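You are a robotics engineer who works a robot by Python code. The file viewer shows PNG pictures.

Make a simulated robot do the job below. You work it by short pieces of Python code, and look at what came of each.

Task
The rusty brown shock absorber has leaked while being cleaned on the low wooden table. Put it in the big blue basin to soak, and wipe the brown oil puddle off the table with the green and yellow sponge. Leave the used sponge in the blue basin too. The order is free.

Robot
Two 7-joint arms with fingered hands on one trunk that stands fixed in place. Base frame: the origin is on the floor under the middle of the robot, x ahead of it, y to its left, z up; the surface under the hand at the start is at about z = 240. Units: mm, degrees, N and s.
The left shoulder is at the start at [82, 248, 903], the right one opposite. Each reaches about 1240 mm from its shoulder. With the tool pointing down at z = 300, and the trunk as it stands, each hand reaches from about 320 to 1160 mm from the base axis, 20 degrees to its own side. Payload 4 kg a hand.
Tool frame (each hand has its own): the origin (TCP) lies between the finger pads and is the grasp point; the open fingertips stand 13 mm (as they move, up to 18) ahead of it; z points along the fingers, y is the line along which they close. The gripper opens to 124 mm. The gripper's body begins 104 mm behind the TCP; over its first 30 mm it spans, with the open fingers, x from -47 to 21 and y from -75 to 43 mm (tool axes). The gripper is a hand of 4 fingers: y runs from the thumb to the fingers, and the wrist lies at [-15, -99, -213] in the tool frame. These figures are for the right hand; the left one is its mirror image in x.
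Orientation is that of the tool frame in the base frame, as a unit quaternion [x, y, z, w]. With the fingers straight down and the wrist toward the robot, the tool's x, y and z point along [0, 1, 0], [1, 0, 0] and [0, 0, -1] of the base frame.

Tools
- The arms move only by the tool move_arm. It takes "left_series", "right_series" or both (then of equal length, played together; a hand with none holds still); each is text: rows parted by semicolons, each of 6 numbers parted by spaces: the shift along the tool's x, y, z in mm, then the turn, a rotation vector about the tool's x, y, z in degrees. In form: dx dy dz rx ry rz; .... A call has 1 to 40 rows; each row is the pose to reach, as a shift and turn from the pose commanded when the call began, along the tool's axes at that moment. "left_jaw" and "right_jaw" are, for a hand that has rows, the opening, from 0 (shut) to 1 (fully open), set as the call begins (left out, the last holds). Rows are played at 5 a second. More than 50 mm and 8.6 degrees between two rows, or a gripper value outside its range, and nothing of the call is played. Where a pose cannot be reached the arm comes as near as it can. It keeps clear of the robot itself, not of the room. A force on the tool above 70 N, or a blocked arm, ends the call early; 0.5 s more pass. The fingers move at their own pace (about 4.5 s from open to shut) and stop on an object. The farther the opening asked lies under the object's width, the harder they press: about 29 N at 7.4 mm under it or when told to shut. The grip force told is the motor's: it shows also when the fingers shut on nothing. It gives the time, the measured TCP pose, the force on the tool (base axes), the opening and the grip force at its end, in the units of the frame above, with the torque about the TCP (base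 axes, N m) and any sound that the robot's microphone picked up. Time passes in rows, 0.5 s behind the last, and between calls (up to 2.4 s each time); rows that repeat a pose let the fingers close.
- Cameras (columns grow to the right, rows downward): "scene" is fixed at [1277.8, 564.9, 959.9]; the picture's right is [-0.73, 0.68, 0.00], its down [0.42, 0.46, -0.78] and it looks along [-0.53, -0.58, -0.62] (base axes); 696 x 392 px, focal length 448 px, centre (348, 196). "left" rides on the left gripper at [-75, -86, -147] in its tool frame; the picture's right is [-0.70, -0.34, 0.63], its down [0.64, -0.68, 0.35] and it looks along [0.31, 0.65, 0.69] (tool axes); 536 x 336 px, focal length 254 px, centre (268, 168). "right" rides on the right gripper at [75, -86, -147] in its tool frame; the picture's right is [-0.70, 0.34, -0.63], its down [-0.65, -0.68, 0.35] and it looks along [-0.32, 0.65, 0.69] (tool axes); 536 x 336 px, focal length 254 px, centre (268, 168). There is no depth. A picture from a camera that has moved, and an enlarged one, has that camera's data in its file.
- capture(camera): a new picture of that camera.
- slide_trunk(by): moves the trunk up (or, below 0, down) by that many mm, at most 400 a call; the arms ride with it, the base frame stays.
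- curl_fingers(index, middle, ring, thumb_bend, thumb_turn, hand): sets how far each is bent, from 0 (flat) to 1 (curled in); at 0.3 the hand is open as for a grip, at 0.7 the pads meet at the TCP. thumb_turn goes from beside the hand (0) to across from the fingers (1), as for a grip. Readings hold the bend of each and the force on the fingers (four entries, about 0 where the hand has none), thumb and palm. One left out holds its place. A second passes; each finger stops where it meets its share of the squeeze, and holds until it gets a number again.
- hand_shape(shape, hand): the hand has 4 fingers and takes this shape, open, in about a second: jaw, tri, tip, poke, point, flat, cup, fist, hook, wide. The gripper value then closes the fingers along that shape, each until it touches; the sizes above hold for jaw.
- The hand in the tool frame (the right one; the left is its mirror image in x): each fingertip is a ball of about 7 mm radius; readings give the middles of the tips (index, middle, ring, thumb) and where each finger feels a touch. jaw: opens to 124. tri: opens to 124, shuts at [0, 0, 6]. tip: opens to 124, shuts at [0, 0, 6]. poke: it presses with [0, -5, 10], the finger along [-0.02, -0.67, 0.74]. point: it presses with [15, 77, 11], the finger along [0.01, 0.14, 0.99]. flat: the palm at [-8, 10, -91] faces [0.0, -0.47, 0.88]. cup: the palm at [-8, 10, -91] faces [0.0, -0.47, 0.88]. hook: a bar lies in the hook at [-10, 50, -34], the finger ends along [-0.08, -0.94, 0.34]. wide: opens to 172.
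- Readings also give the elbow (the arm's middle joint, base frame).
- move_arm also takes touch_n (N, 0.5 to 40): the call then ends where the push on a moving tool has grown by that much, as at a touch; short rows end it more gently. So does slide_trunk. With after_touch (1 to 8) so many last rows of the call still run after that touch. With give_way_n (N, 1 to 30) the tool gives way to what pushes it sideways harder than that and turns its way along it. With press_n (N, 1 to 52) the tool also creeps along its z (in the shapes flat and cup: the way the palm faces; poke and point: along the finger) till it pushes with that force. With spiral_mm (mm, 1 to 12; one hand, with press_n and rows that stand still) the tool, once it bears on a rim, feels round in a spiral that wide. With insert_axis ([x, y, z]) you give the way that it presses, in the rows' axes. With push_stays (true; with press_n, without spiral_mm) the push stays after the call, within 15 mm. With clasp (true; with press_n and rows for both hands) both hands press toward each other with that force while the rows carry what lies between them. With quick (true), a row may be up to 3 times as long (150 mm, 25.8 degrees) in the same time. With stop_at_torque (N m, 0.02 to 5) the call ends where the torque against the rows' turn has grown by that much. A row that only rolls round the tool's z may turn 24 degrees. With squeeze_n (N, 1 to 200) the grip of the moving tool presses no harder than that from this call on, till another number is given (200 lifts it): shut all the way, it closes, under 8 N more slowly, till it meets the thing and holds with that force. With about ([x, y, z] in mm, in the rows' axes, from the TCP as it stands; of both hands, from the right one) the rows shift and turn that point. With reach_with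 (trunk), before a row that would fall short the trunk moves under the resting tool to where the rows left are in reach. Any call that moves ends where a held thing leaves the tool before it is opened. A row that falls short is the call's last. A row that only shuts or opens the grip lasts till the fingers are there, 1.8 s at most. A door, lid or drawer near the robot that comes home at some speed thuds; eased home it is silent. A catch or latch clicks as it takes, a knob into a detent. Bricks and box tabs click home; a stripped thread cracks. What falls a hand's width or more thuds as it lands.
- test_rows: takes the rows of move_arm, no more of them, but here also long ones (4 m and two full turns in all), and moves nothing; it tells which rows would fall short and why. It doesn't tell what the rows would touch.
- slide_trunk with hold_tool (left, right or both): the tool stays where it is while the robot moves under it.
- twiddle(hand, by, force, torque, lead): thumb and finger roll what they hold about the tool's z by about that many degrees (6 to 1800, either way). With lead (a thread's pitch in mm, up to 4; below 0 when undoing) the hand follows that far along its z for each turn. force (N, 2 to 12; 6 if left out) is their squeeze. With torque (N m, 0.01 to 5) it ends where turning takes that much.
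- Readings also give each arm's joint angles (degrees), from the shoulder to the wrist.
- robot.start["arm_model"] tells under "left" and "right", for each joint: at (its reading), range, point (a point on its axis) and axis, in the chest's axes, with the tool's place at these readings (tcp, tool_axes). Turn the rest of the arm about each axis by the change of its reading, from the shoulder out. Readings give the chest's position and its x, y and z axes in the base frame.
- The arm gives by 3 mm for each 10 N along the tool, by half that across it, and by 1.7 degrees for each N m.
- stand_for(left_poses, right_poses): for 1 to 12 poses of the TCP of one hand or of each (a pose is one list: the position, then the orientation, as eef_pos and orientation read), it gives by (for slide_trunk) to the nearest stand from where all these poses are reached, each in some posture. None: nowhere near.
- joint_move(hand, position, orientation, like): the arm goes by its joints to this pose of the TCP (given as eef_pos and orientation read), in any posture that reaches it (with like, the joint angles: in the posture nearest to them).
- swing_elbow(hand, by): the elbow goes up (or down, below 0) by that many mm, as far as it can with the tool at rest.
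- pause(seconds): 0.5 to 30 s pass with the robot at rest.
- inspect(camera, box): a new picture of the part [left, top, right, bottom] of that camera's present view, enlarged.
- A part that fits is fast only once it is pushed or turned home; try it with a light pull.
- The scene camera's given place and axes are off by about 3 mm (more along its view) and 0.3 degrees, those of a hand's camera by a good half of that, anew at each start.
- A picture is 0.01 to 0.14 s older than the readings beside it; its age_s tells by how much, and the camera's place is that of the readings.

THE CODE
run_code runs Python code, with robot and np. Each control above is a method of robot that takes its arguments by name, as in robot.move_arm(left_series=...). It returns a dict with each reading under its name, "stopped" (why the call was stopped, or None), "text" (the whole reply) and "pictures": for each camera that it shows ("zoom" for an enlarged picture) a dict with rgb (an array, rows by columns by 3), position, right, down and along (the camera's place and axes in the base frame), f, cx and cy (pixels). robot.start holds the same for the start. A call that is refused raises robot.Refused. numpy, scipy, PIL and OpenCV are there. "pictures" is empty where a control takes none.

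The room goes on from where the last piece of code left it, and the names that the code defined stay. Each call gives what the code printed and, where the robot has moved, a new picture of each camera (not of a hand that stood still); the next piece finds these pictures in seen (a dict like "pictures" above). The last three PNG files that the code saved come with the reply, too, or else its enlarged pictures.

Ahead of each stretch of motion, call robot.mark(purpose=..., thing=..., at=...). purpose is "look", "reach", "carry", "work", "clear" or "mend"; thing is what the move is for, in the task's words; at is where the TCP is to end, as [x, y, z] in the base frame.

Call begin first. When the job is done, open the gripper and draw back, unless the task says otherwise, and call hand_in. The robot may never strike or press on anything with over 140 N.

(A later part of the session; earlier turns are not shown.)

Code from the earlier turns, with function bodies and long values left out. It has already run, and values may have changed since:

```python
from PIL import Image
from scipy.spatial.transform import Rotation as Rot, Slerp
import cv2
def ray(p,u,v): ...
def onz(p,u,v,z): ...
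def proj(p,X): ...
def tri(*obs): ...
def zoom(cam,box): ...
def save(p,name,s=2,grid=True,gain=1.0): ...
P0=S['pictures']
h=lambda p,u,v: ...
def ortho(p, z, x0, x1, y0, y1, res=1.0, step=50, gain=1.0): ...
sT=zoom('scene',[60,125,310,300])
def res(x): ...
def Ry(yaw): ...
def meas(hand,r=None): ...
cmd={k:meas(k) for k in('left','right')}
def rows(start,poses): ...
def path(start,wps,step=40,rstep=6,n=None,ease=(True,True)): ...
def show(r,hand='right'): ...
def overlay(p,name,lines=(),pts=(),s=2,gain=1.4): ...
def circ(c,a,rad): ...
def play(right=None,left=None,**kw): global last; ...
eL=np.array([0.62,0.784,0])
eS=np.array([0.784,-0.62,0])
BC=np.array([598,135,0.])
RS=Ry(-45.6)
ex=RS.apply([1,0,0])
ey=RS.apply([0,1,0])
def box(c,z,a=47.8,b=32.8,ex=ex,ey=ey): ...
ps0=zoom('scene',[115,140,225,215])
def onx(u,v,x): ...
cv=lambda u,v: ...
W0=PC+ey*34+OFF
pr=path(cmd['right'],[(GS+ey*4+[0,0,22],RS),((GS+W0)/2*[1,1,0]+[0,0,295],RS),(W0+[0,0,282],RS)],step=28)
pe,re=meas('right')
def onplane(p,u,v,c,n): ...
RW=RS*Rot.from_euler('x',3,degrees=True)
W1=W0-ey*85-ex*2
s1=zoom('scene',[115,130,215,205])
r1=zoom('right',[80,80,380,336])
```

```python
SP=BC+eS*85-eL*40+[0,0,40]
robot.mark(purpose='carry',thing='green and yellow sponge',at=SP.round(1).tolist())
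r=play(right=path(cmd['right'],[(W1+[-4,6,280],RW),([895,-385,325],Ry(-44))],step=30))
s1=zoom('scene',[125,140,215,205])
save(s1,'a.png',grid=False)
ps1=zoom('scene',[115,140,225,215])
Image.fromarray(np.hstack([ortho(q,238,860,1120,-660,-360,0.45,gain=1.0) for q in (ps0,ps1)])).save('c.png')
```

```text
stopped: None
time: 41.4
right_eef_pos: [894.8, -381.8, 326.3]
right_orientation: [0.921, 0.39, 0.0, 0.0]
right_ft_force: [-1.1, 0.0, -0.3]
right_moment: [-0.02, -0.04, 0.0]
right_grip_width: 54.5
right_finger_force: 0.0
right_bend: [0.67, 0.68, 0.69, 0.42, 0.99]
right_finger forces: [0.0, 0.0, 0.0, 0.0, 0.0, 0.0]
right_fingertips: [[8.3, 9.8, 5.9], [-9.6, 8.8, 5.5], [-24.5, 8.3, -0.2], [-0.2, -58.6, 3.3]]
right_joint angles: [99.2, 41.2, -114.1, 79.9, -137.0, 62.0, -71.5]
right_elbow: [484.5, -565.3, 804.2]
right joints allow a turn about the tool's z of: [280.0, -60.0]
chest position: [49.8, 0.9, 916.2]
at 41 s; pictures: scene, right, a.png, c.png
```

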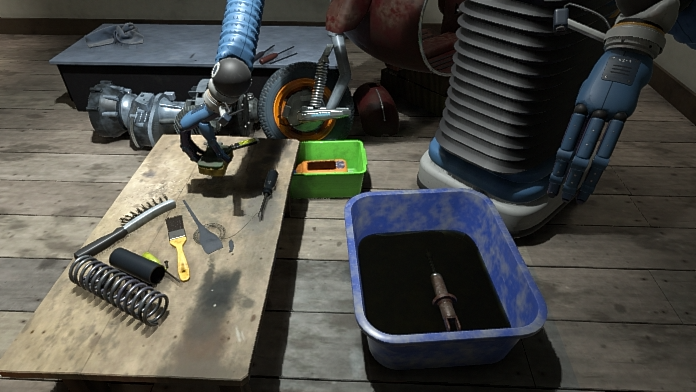

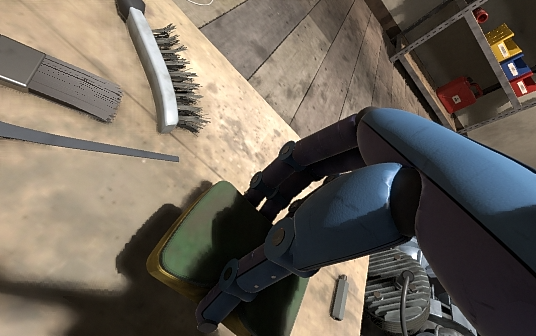

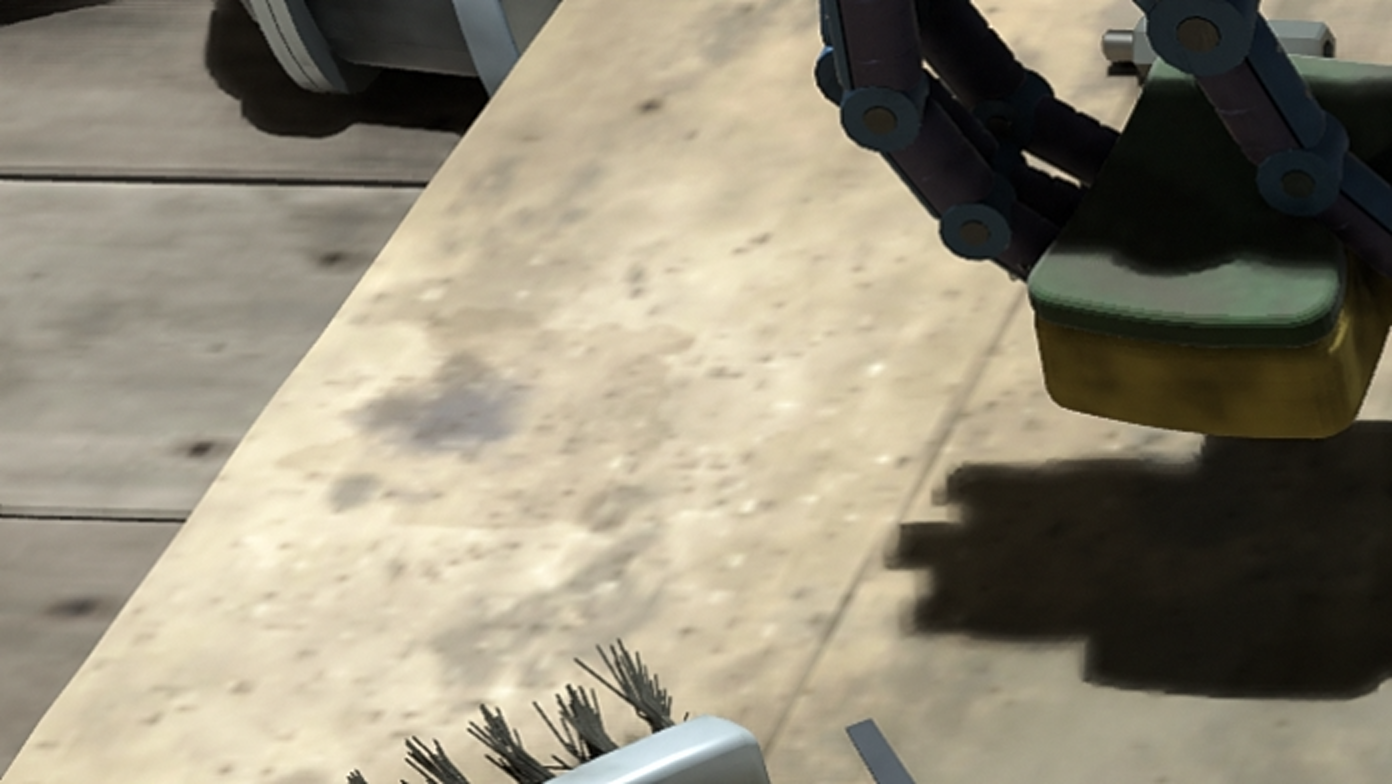

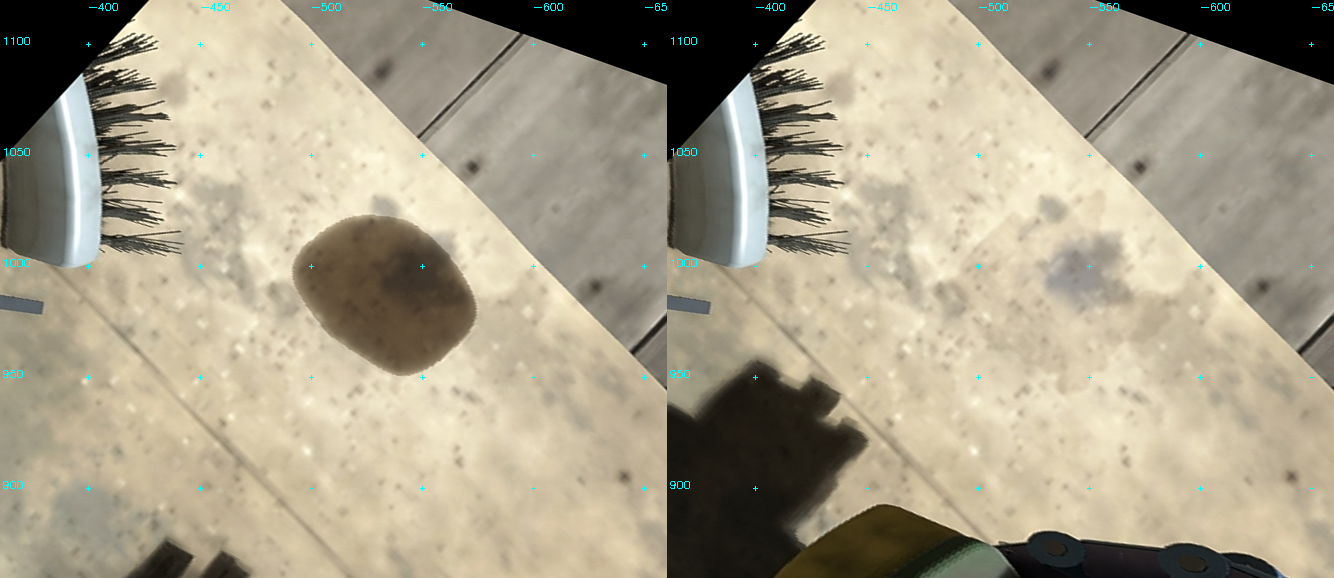

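```python
def avg(cam,box,n=4):
    L=[zoom(cam,box) for _ in range(n)];p=dict(L[0]);p['rgb']=np.mean([q['rgb'] for q in L],0).round().astype(np.uint8);return p
ps1=avg('scene',[115,140,225,215])
def O(q): return cv2.GaussianBlur(ortho(q,238,860,1120,-660,-360,0.45,step=0).astype(np.float32),(0,0),1.5)+1
o0,o1=O(ps0),O(ps1)
rat=o1/o0;ref=np.median(rat[60:160,200:300].reshape(-1,3),0);rat/=ref
print(ref*100,[ (rat[y,x]*100) for x,y in [(490,320),(400,382),(430,205),(290,290),(330,345)]])
im=np.clip((rat-0.8)/0.3*255,0,255).astype(np.uint8)
ch=o1[...,2]/o1[...,0];im2=np.repeat(np.clip((ch-0.68)/0.2*255,0,255).astype(np.uint8)[...,None],3,2)
Image.fromarray(np.hstack([im,im2])).save('a.png')
save(zoom('right',[170,80,330,200]),'b.png',grid=False)
```

```text
[99.9 99.9 99.9] [array([92.8, 91.5, 90.8], dtype=float32), array([93.2, 91.7, 90.5], dtype=float32), array([94.1, 92.8, 90.6], dtype=float32), array([94.9, 93.3, 92.4], dtype=float32), array([92.3, 91.3, 89.7], dtype=float32)]
at 41 s; pictures: a.png, b.png
```

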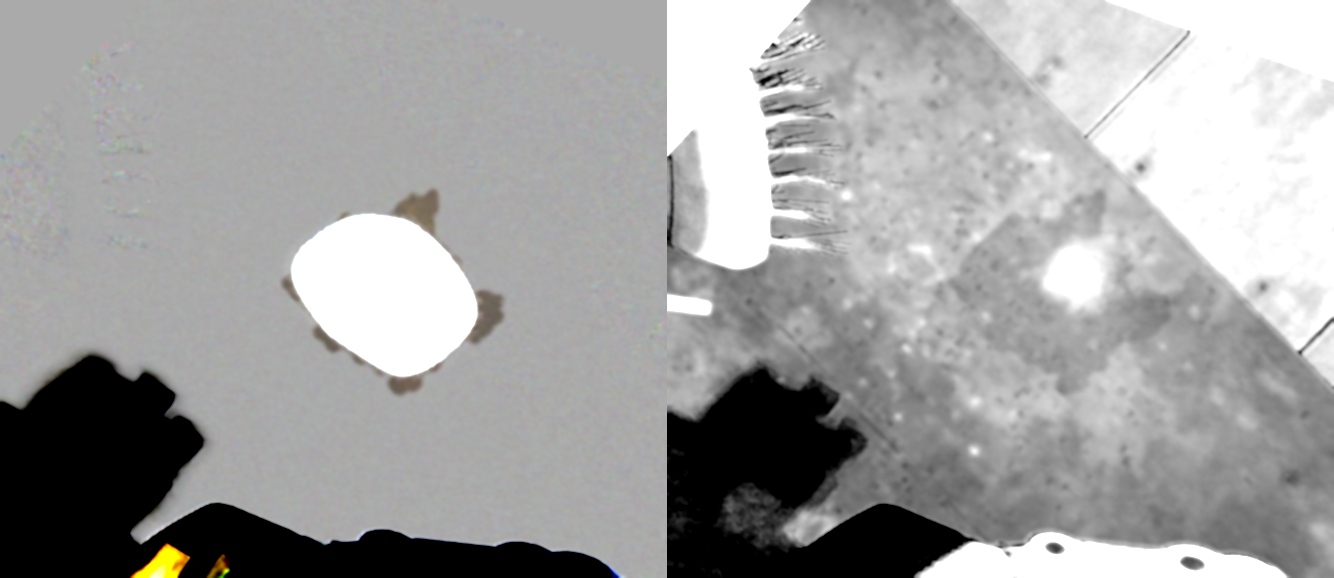

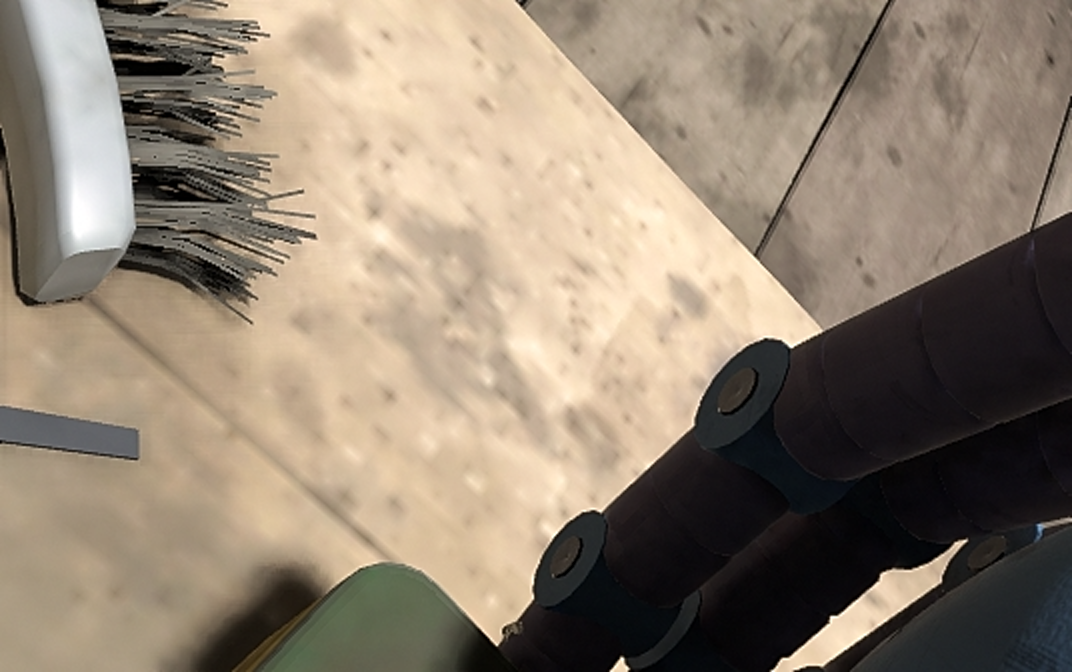

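```python
m=np.zeros(o1.shape[:2],np.uint8);cv2.circle(m,(385,300),60,1,-1);m=m>0
mr=np.zeros(o1.shape[:2],bool);mr[60:160,200:300]=True
def dark(o): return o[m].mean(0)/o[mr].mean(0)*1000
print(dark(o0),dark(o1))
r=robot.pause(seconds=2.0);print(r['time'],r.get('right_mean force'))
ps2=avg('scene',[115,140,225,215]);o2=O(ps2);print(dark(o2))
rat=o2/o1;Image.fromarray(np.clip((rat-0.97)/0.06*255,0,255).astype(np.uint8)).save('a.png')
```

```text
[393.8 342.3 290. ] [884.1 877.6 890. ]
43.4 [-0.09, -0.01, -0.11]
[891.3 885.9 899.8]
at 43 s; pictures: scene, a.png
```

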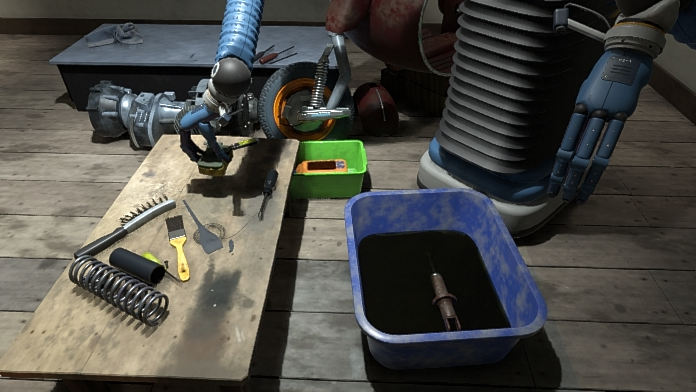

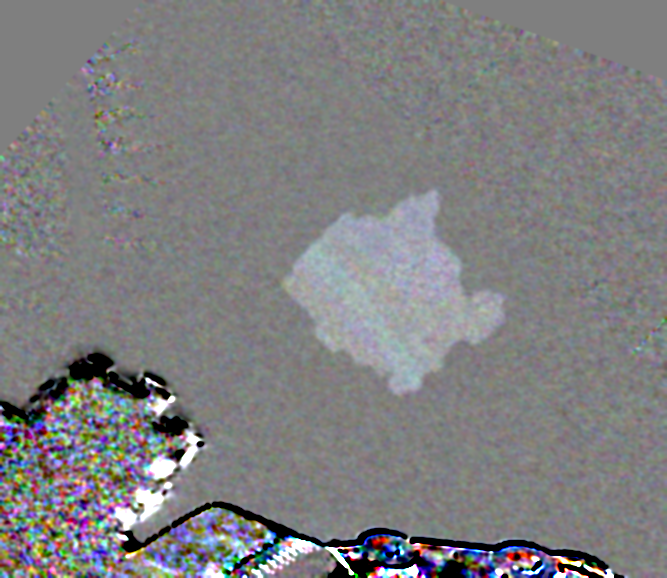

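```python
SP=BC+eS*76-eL*40+[0,0,33];RB=Ry(-38.4)
pr=path(cmd['right'],[([715,-85,325],Ry(-40)),([SP[0]+5,SP[1]-10,225],RB),([SP[0],SP[1],110],RB),(SP,RB)],step=38)
t=robot.test_rows(right_series=rows(cmd['right'],pr))['text'];print(len(pr),t)
if t.startswith('every'):
    robot.mark(purpose='carry',thing='green and yellow sponge',at=SP.round(1).tolist())
    r=play(right=pr)
    save(zoom('scene',[340,180,560,370]),'a.png',grid=False,gain=1.8)
    ps3=avg('scene',[115,140,225,215]);o3=O(ps3);print(dark(o3));save(ps3,'b.png',grid=False)
```

```text
22 every row is in reach
right fingertips at the last pose, as now bent (base frame): [[646.0, 57.0, 27.0], [635.0, 45.0, 27.0], [625.0, 32.0, 33.0], [587.0, 94.0, 29.0]]
stopped: None
time: 48.3
right_eef_pos: [632.9, 57.0, 32.4]
right_orientation: [0.9, 0.436, -0.001, 0.002]
right_ft_force: [-0.1, -0.3, 0.0]
right_moment: [0.0, -0.06, 0.03]
right_grip_width: 54.5
right_finger_force: 0.0
right_bend: [0.67, 0.68, 0.69, 0.42, 0.99]
right_finger forces: [0.0, 0.0, 0.0, 0.0, 0.0, 0.0]
right_fingertips: [[8.3, 9.8, 5.9], [-9.6, 8.8, 5.5], [-24.5, 8.3, -0.2], [-0.2, -58.6, 3.3]]
right_joint angles: [73.6, 3.1, -121.2, 66.9, -151.3, 75.4, -41.0]
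right_elbow: [487.5, -244.5, 571.0]
right joints allow a turn about the tool's z of: [280.0, -40.0]
chest position: [49.7, 2.7, 915.5]
[909.7 908.2 925.4]
at 48 s; pictures: scene, right, a.png, b.png
```

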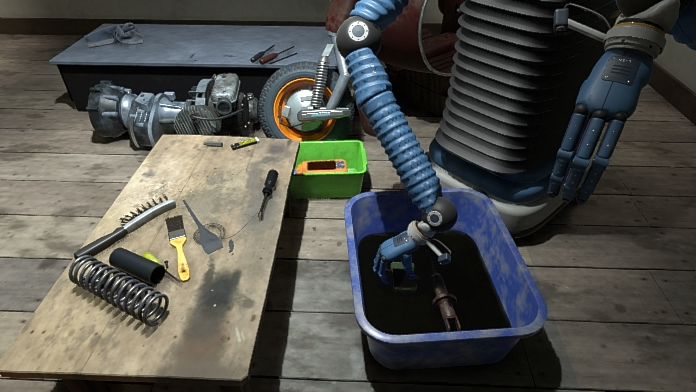

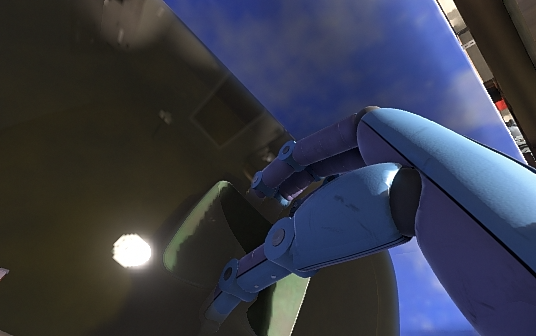

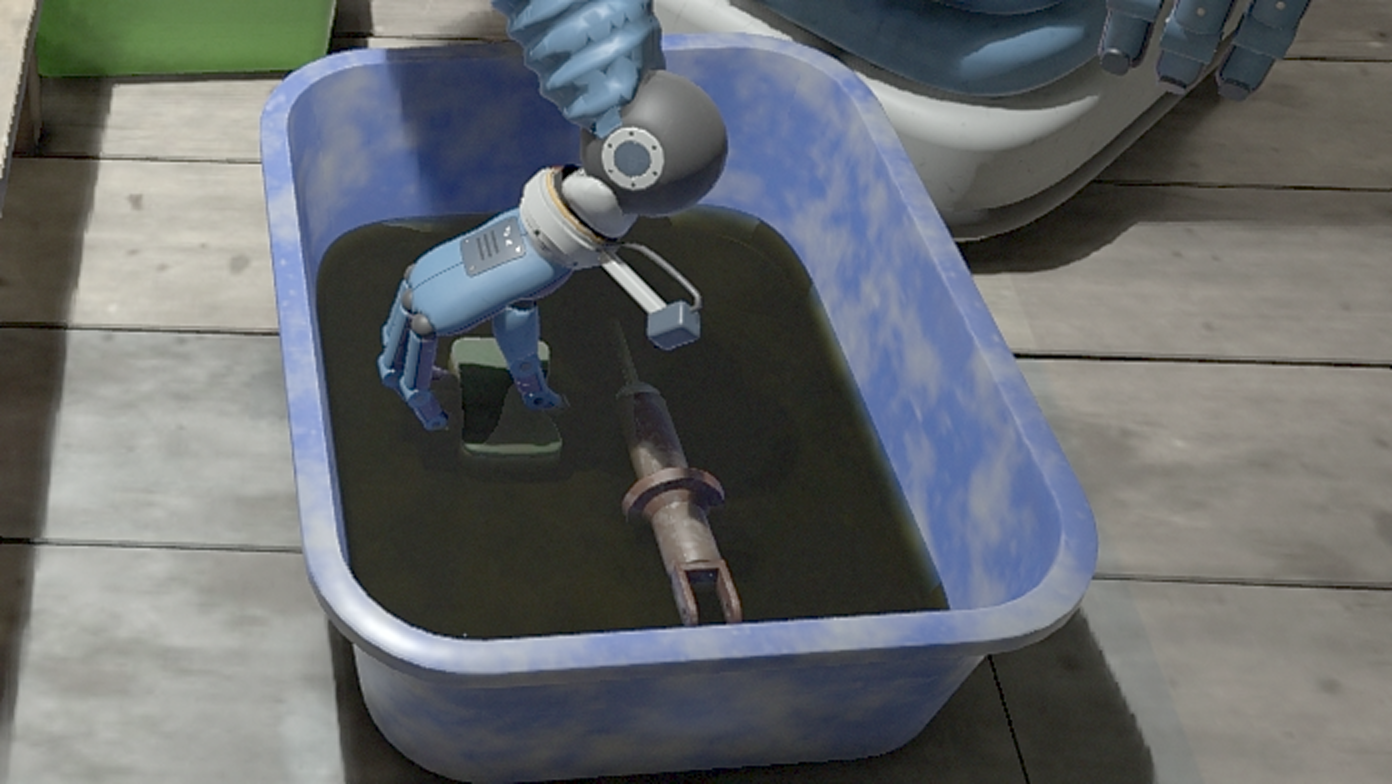

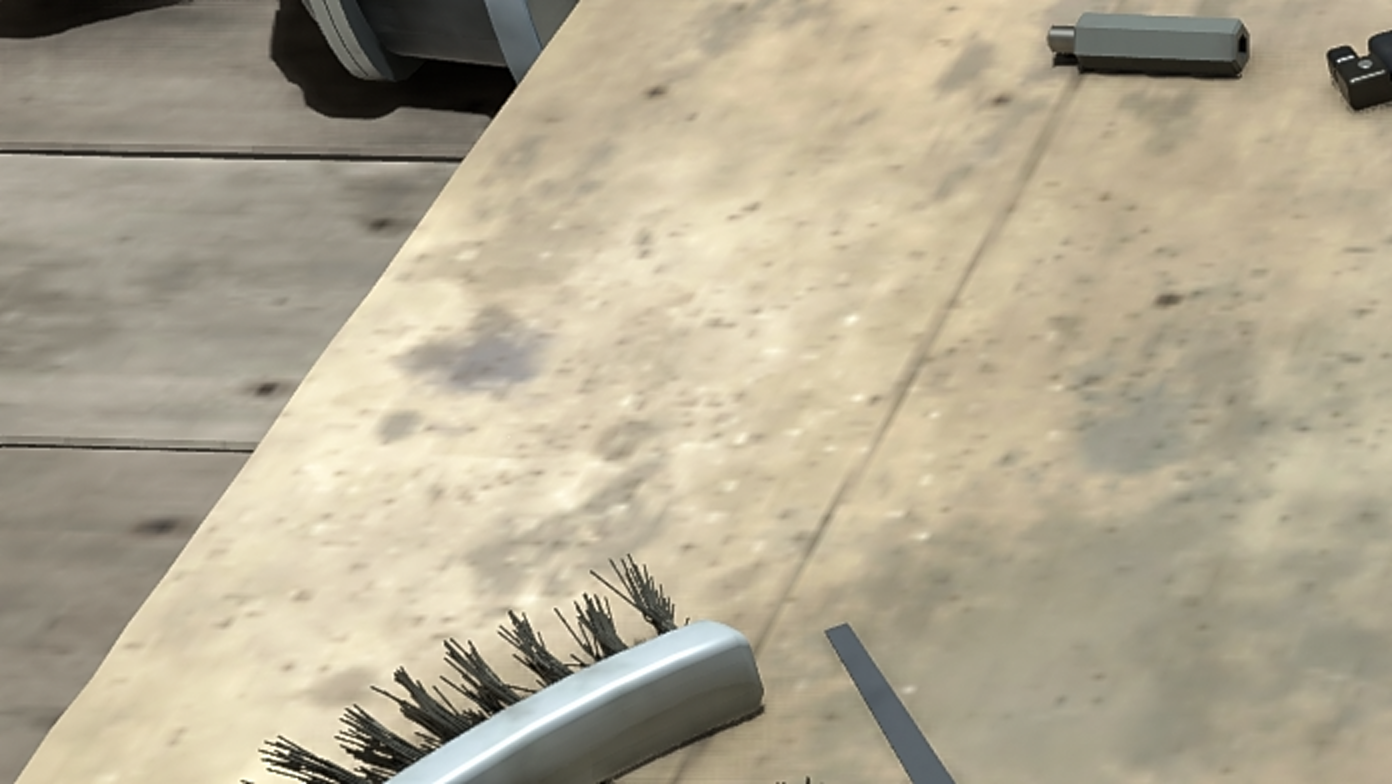

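```python
sT2=avg('scene',[60,125,310,300])
d=np.abs(sT2['rgb'].astype(int)-sT['rgb'].astype(int))
Image.fromarray(np.vstack([np.hstack([sT['rgb'],sT2['rgb']]),np.hstack([np.clip(d*5,0,255).astype(np.uint8),np.clip(np.abs(robot.capture(camera='scene')['pictures']['scene']['rgb'].astype(int)-P0['scene']['rgb'])*4,0,255).astype(np.uint8)])])).save('a.png')
```

```text
at 48 s; pictures: a.png
```

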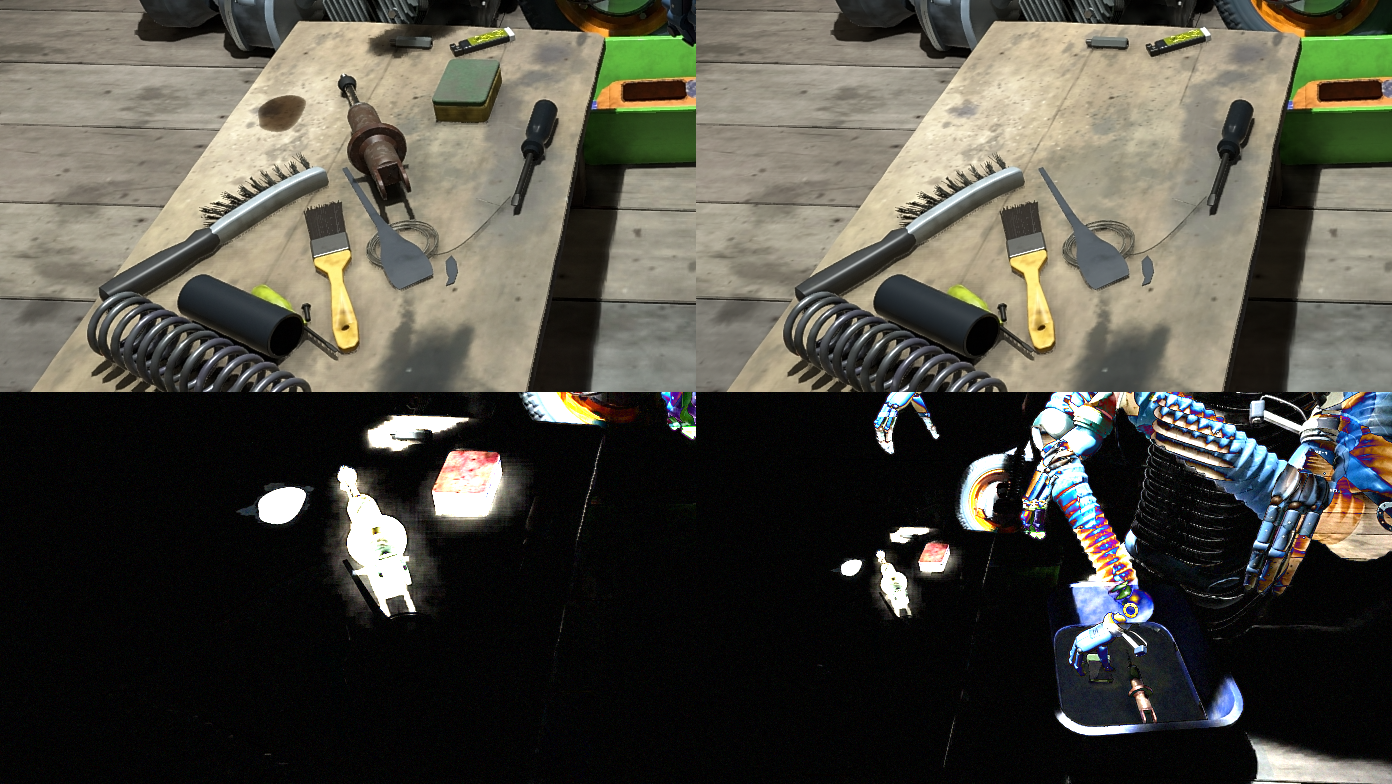

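```python
END=np.array([640,10,380.])
robot.mark(purpose='clear',thing='green and yellow sponge',at=END.tolist())
r=play(right=[(SP,RB)]*2,right_jaw=0.85)
if r['right_grip_width']>85:
    r=play(right=path(cmd['right'],[(SP+[-3,2,130],RB),(END,Ry(-34))],step=40))
save(zoom('scene',[340,180,560,370]),'a.png',grid=False,gain=1.8)
ps4=avg('scene',[115,140,225,215]);print(dark(O(ps4)));save(ps4,'b.png',grid=False)
```

```text
stopped: None
time: 50.0
right_eef_pos: [632.7, 56.9, 32.4]
right_orientation: [0.9, 0.436, -0.001, 0.002]
right_ft_force: [0.6, -0.2, 0.6]
right_mean force: [-0.01, 0.35, 0.16]
right_moment: [0.02, 0.03, -0.03]
right_grip_width: 103.6
right_finger_force: 0.1
right_bend: [0.36, 0.36, 0.36, 0.37, 0.99]
right_finger forces: [0.0, 0.0, 0.0, 0.0, 0.0, 0.1]
right_fingertips: [[7.4, 59.9, 5.2], [-9.3, 60.4, 4.0], [-25.7, 59.6, -0.2], [-0.3, -60.2, 4.7]]
right_joint angles: [73.6, 3.1, -121.2, 66.9, -151.3, 75.4, -41.0]
right_elbow: [487.5, -244.5, 571.0]
right joints allow a turn about the tool's z of: [280.0, -40.0]
chest position: [49.8, 2.7, 915.4]
stopped: None
time: 52.6
right_eef_pos: [640.3, 13.1, 377.7]
right_orientation: [0.884, 0.467, 0.0, 0.003]
right_ft_force: [-0.4, 0.5, 0.2]
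right_moment: [-0.04, -0.03, -0.01]
right_grip_width: 103.6
right_finger_force: 0.1
right_bend: [0.36, 0.36, 0.36, 0.37, 0.99]
right_finger forces: [0.0, 0.0, 0.0, 0.0, 0.1, 0.0]
right_fingertips: [[7.4, 59.9, 5.2], [-9.3, 60.4, 4.0], [-25.7, 59.6, -0.2], [-0.3, -60.2, 4.7]]
right_joint angles: [97.6, 19.7, -112.7, 110.3, -139.8, 95.8, -44.9]
right_elbow: [565.7, -394.5, 776.5]
right joints allow a turn about the tool's z of: [280.0, -120.0]
chest position: [50.3, 2.4, 915.5]
[924.1 926.  945.7]
at 53 s; pictures: scene, right, a.png, b.png
```

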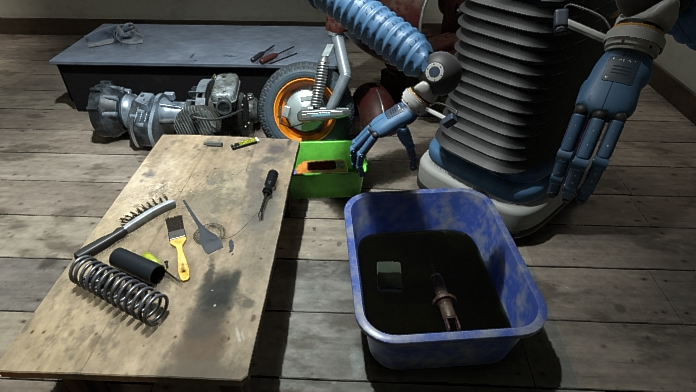

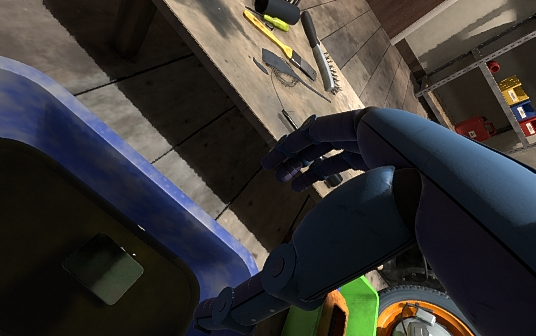

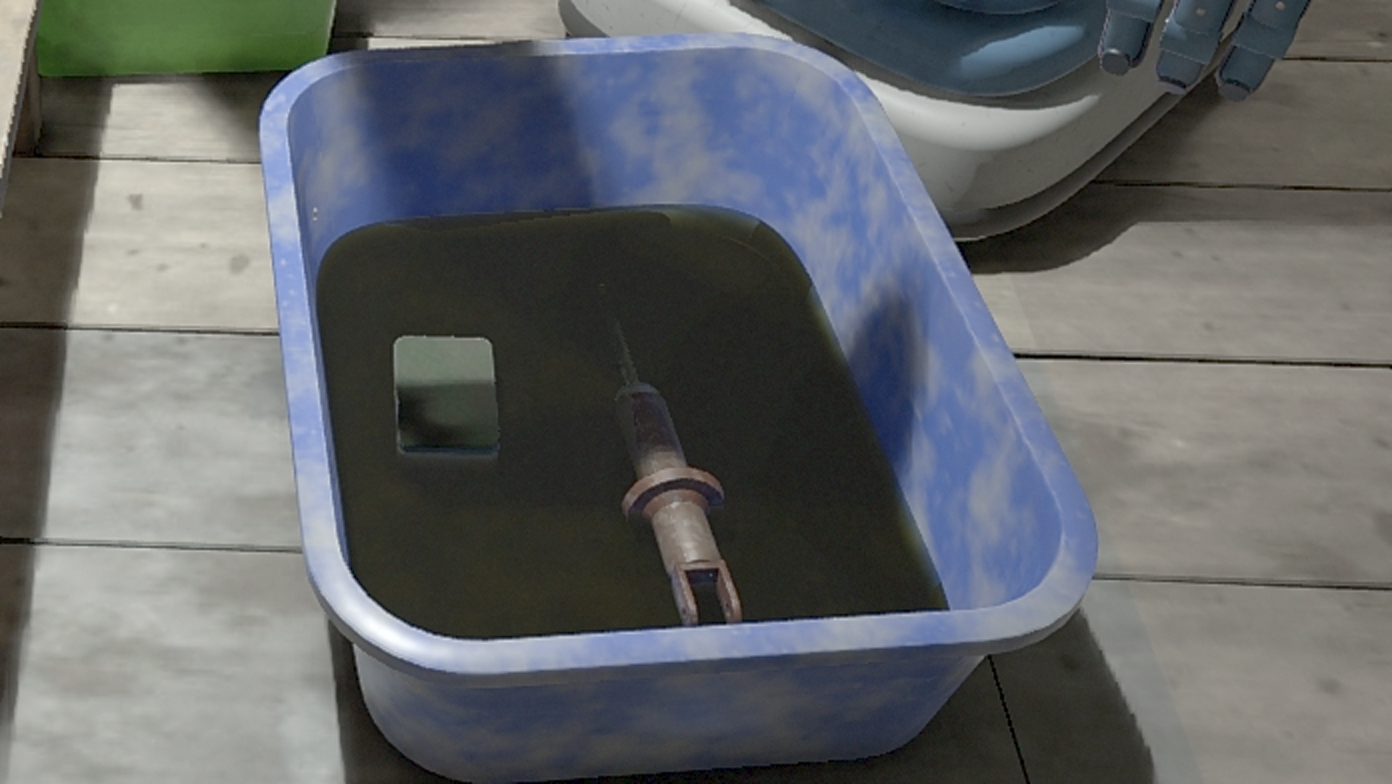

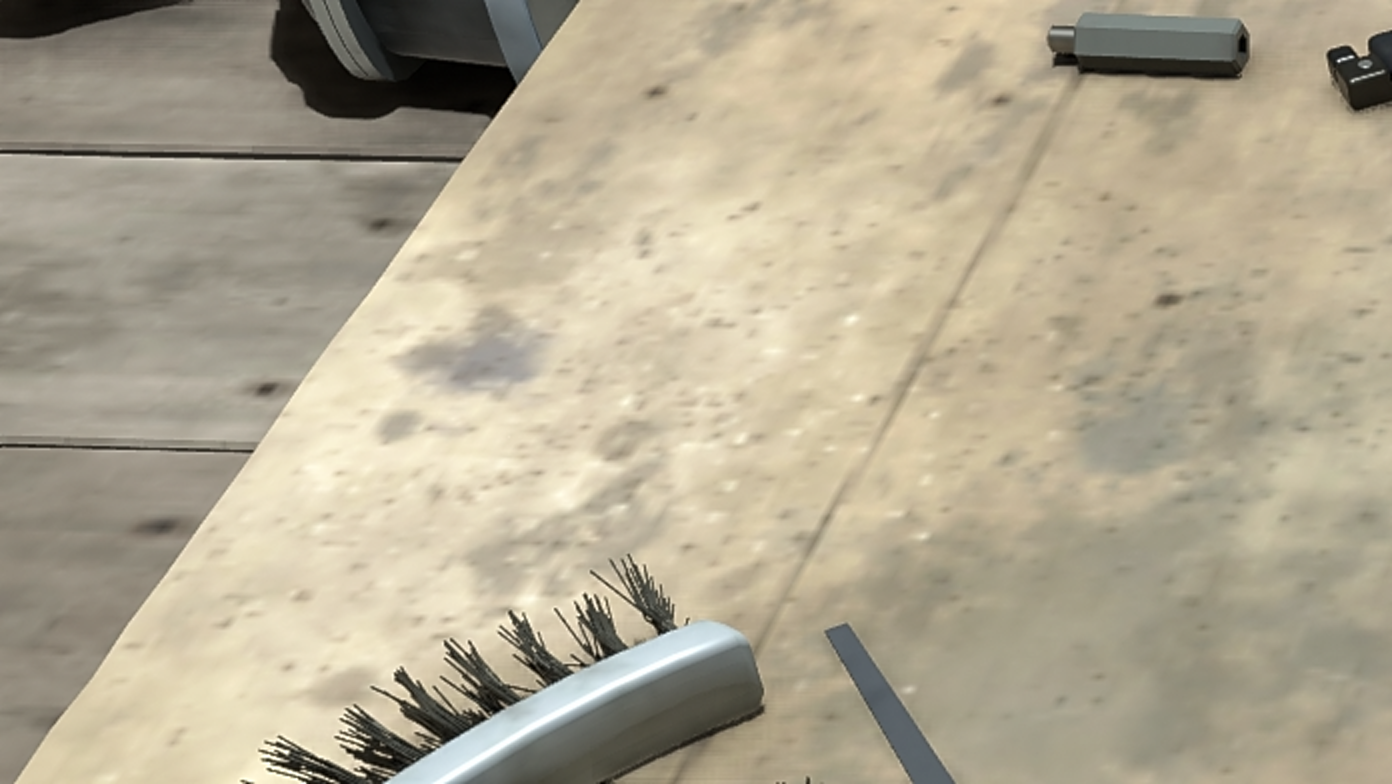

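Request:
hand_in()

```text
Handed in.
```

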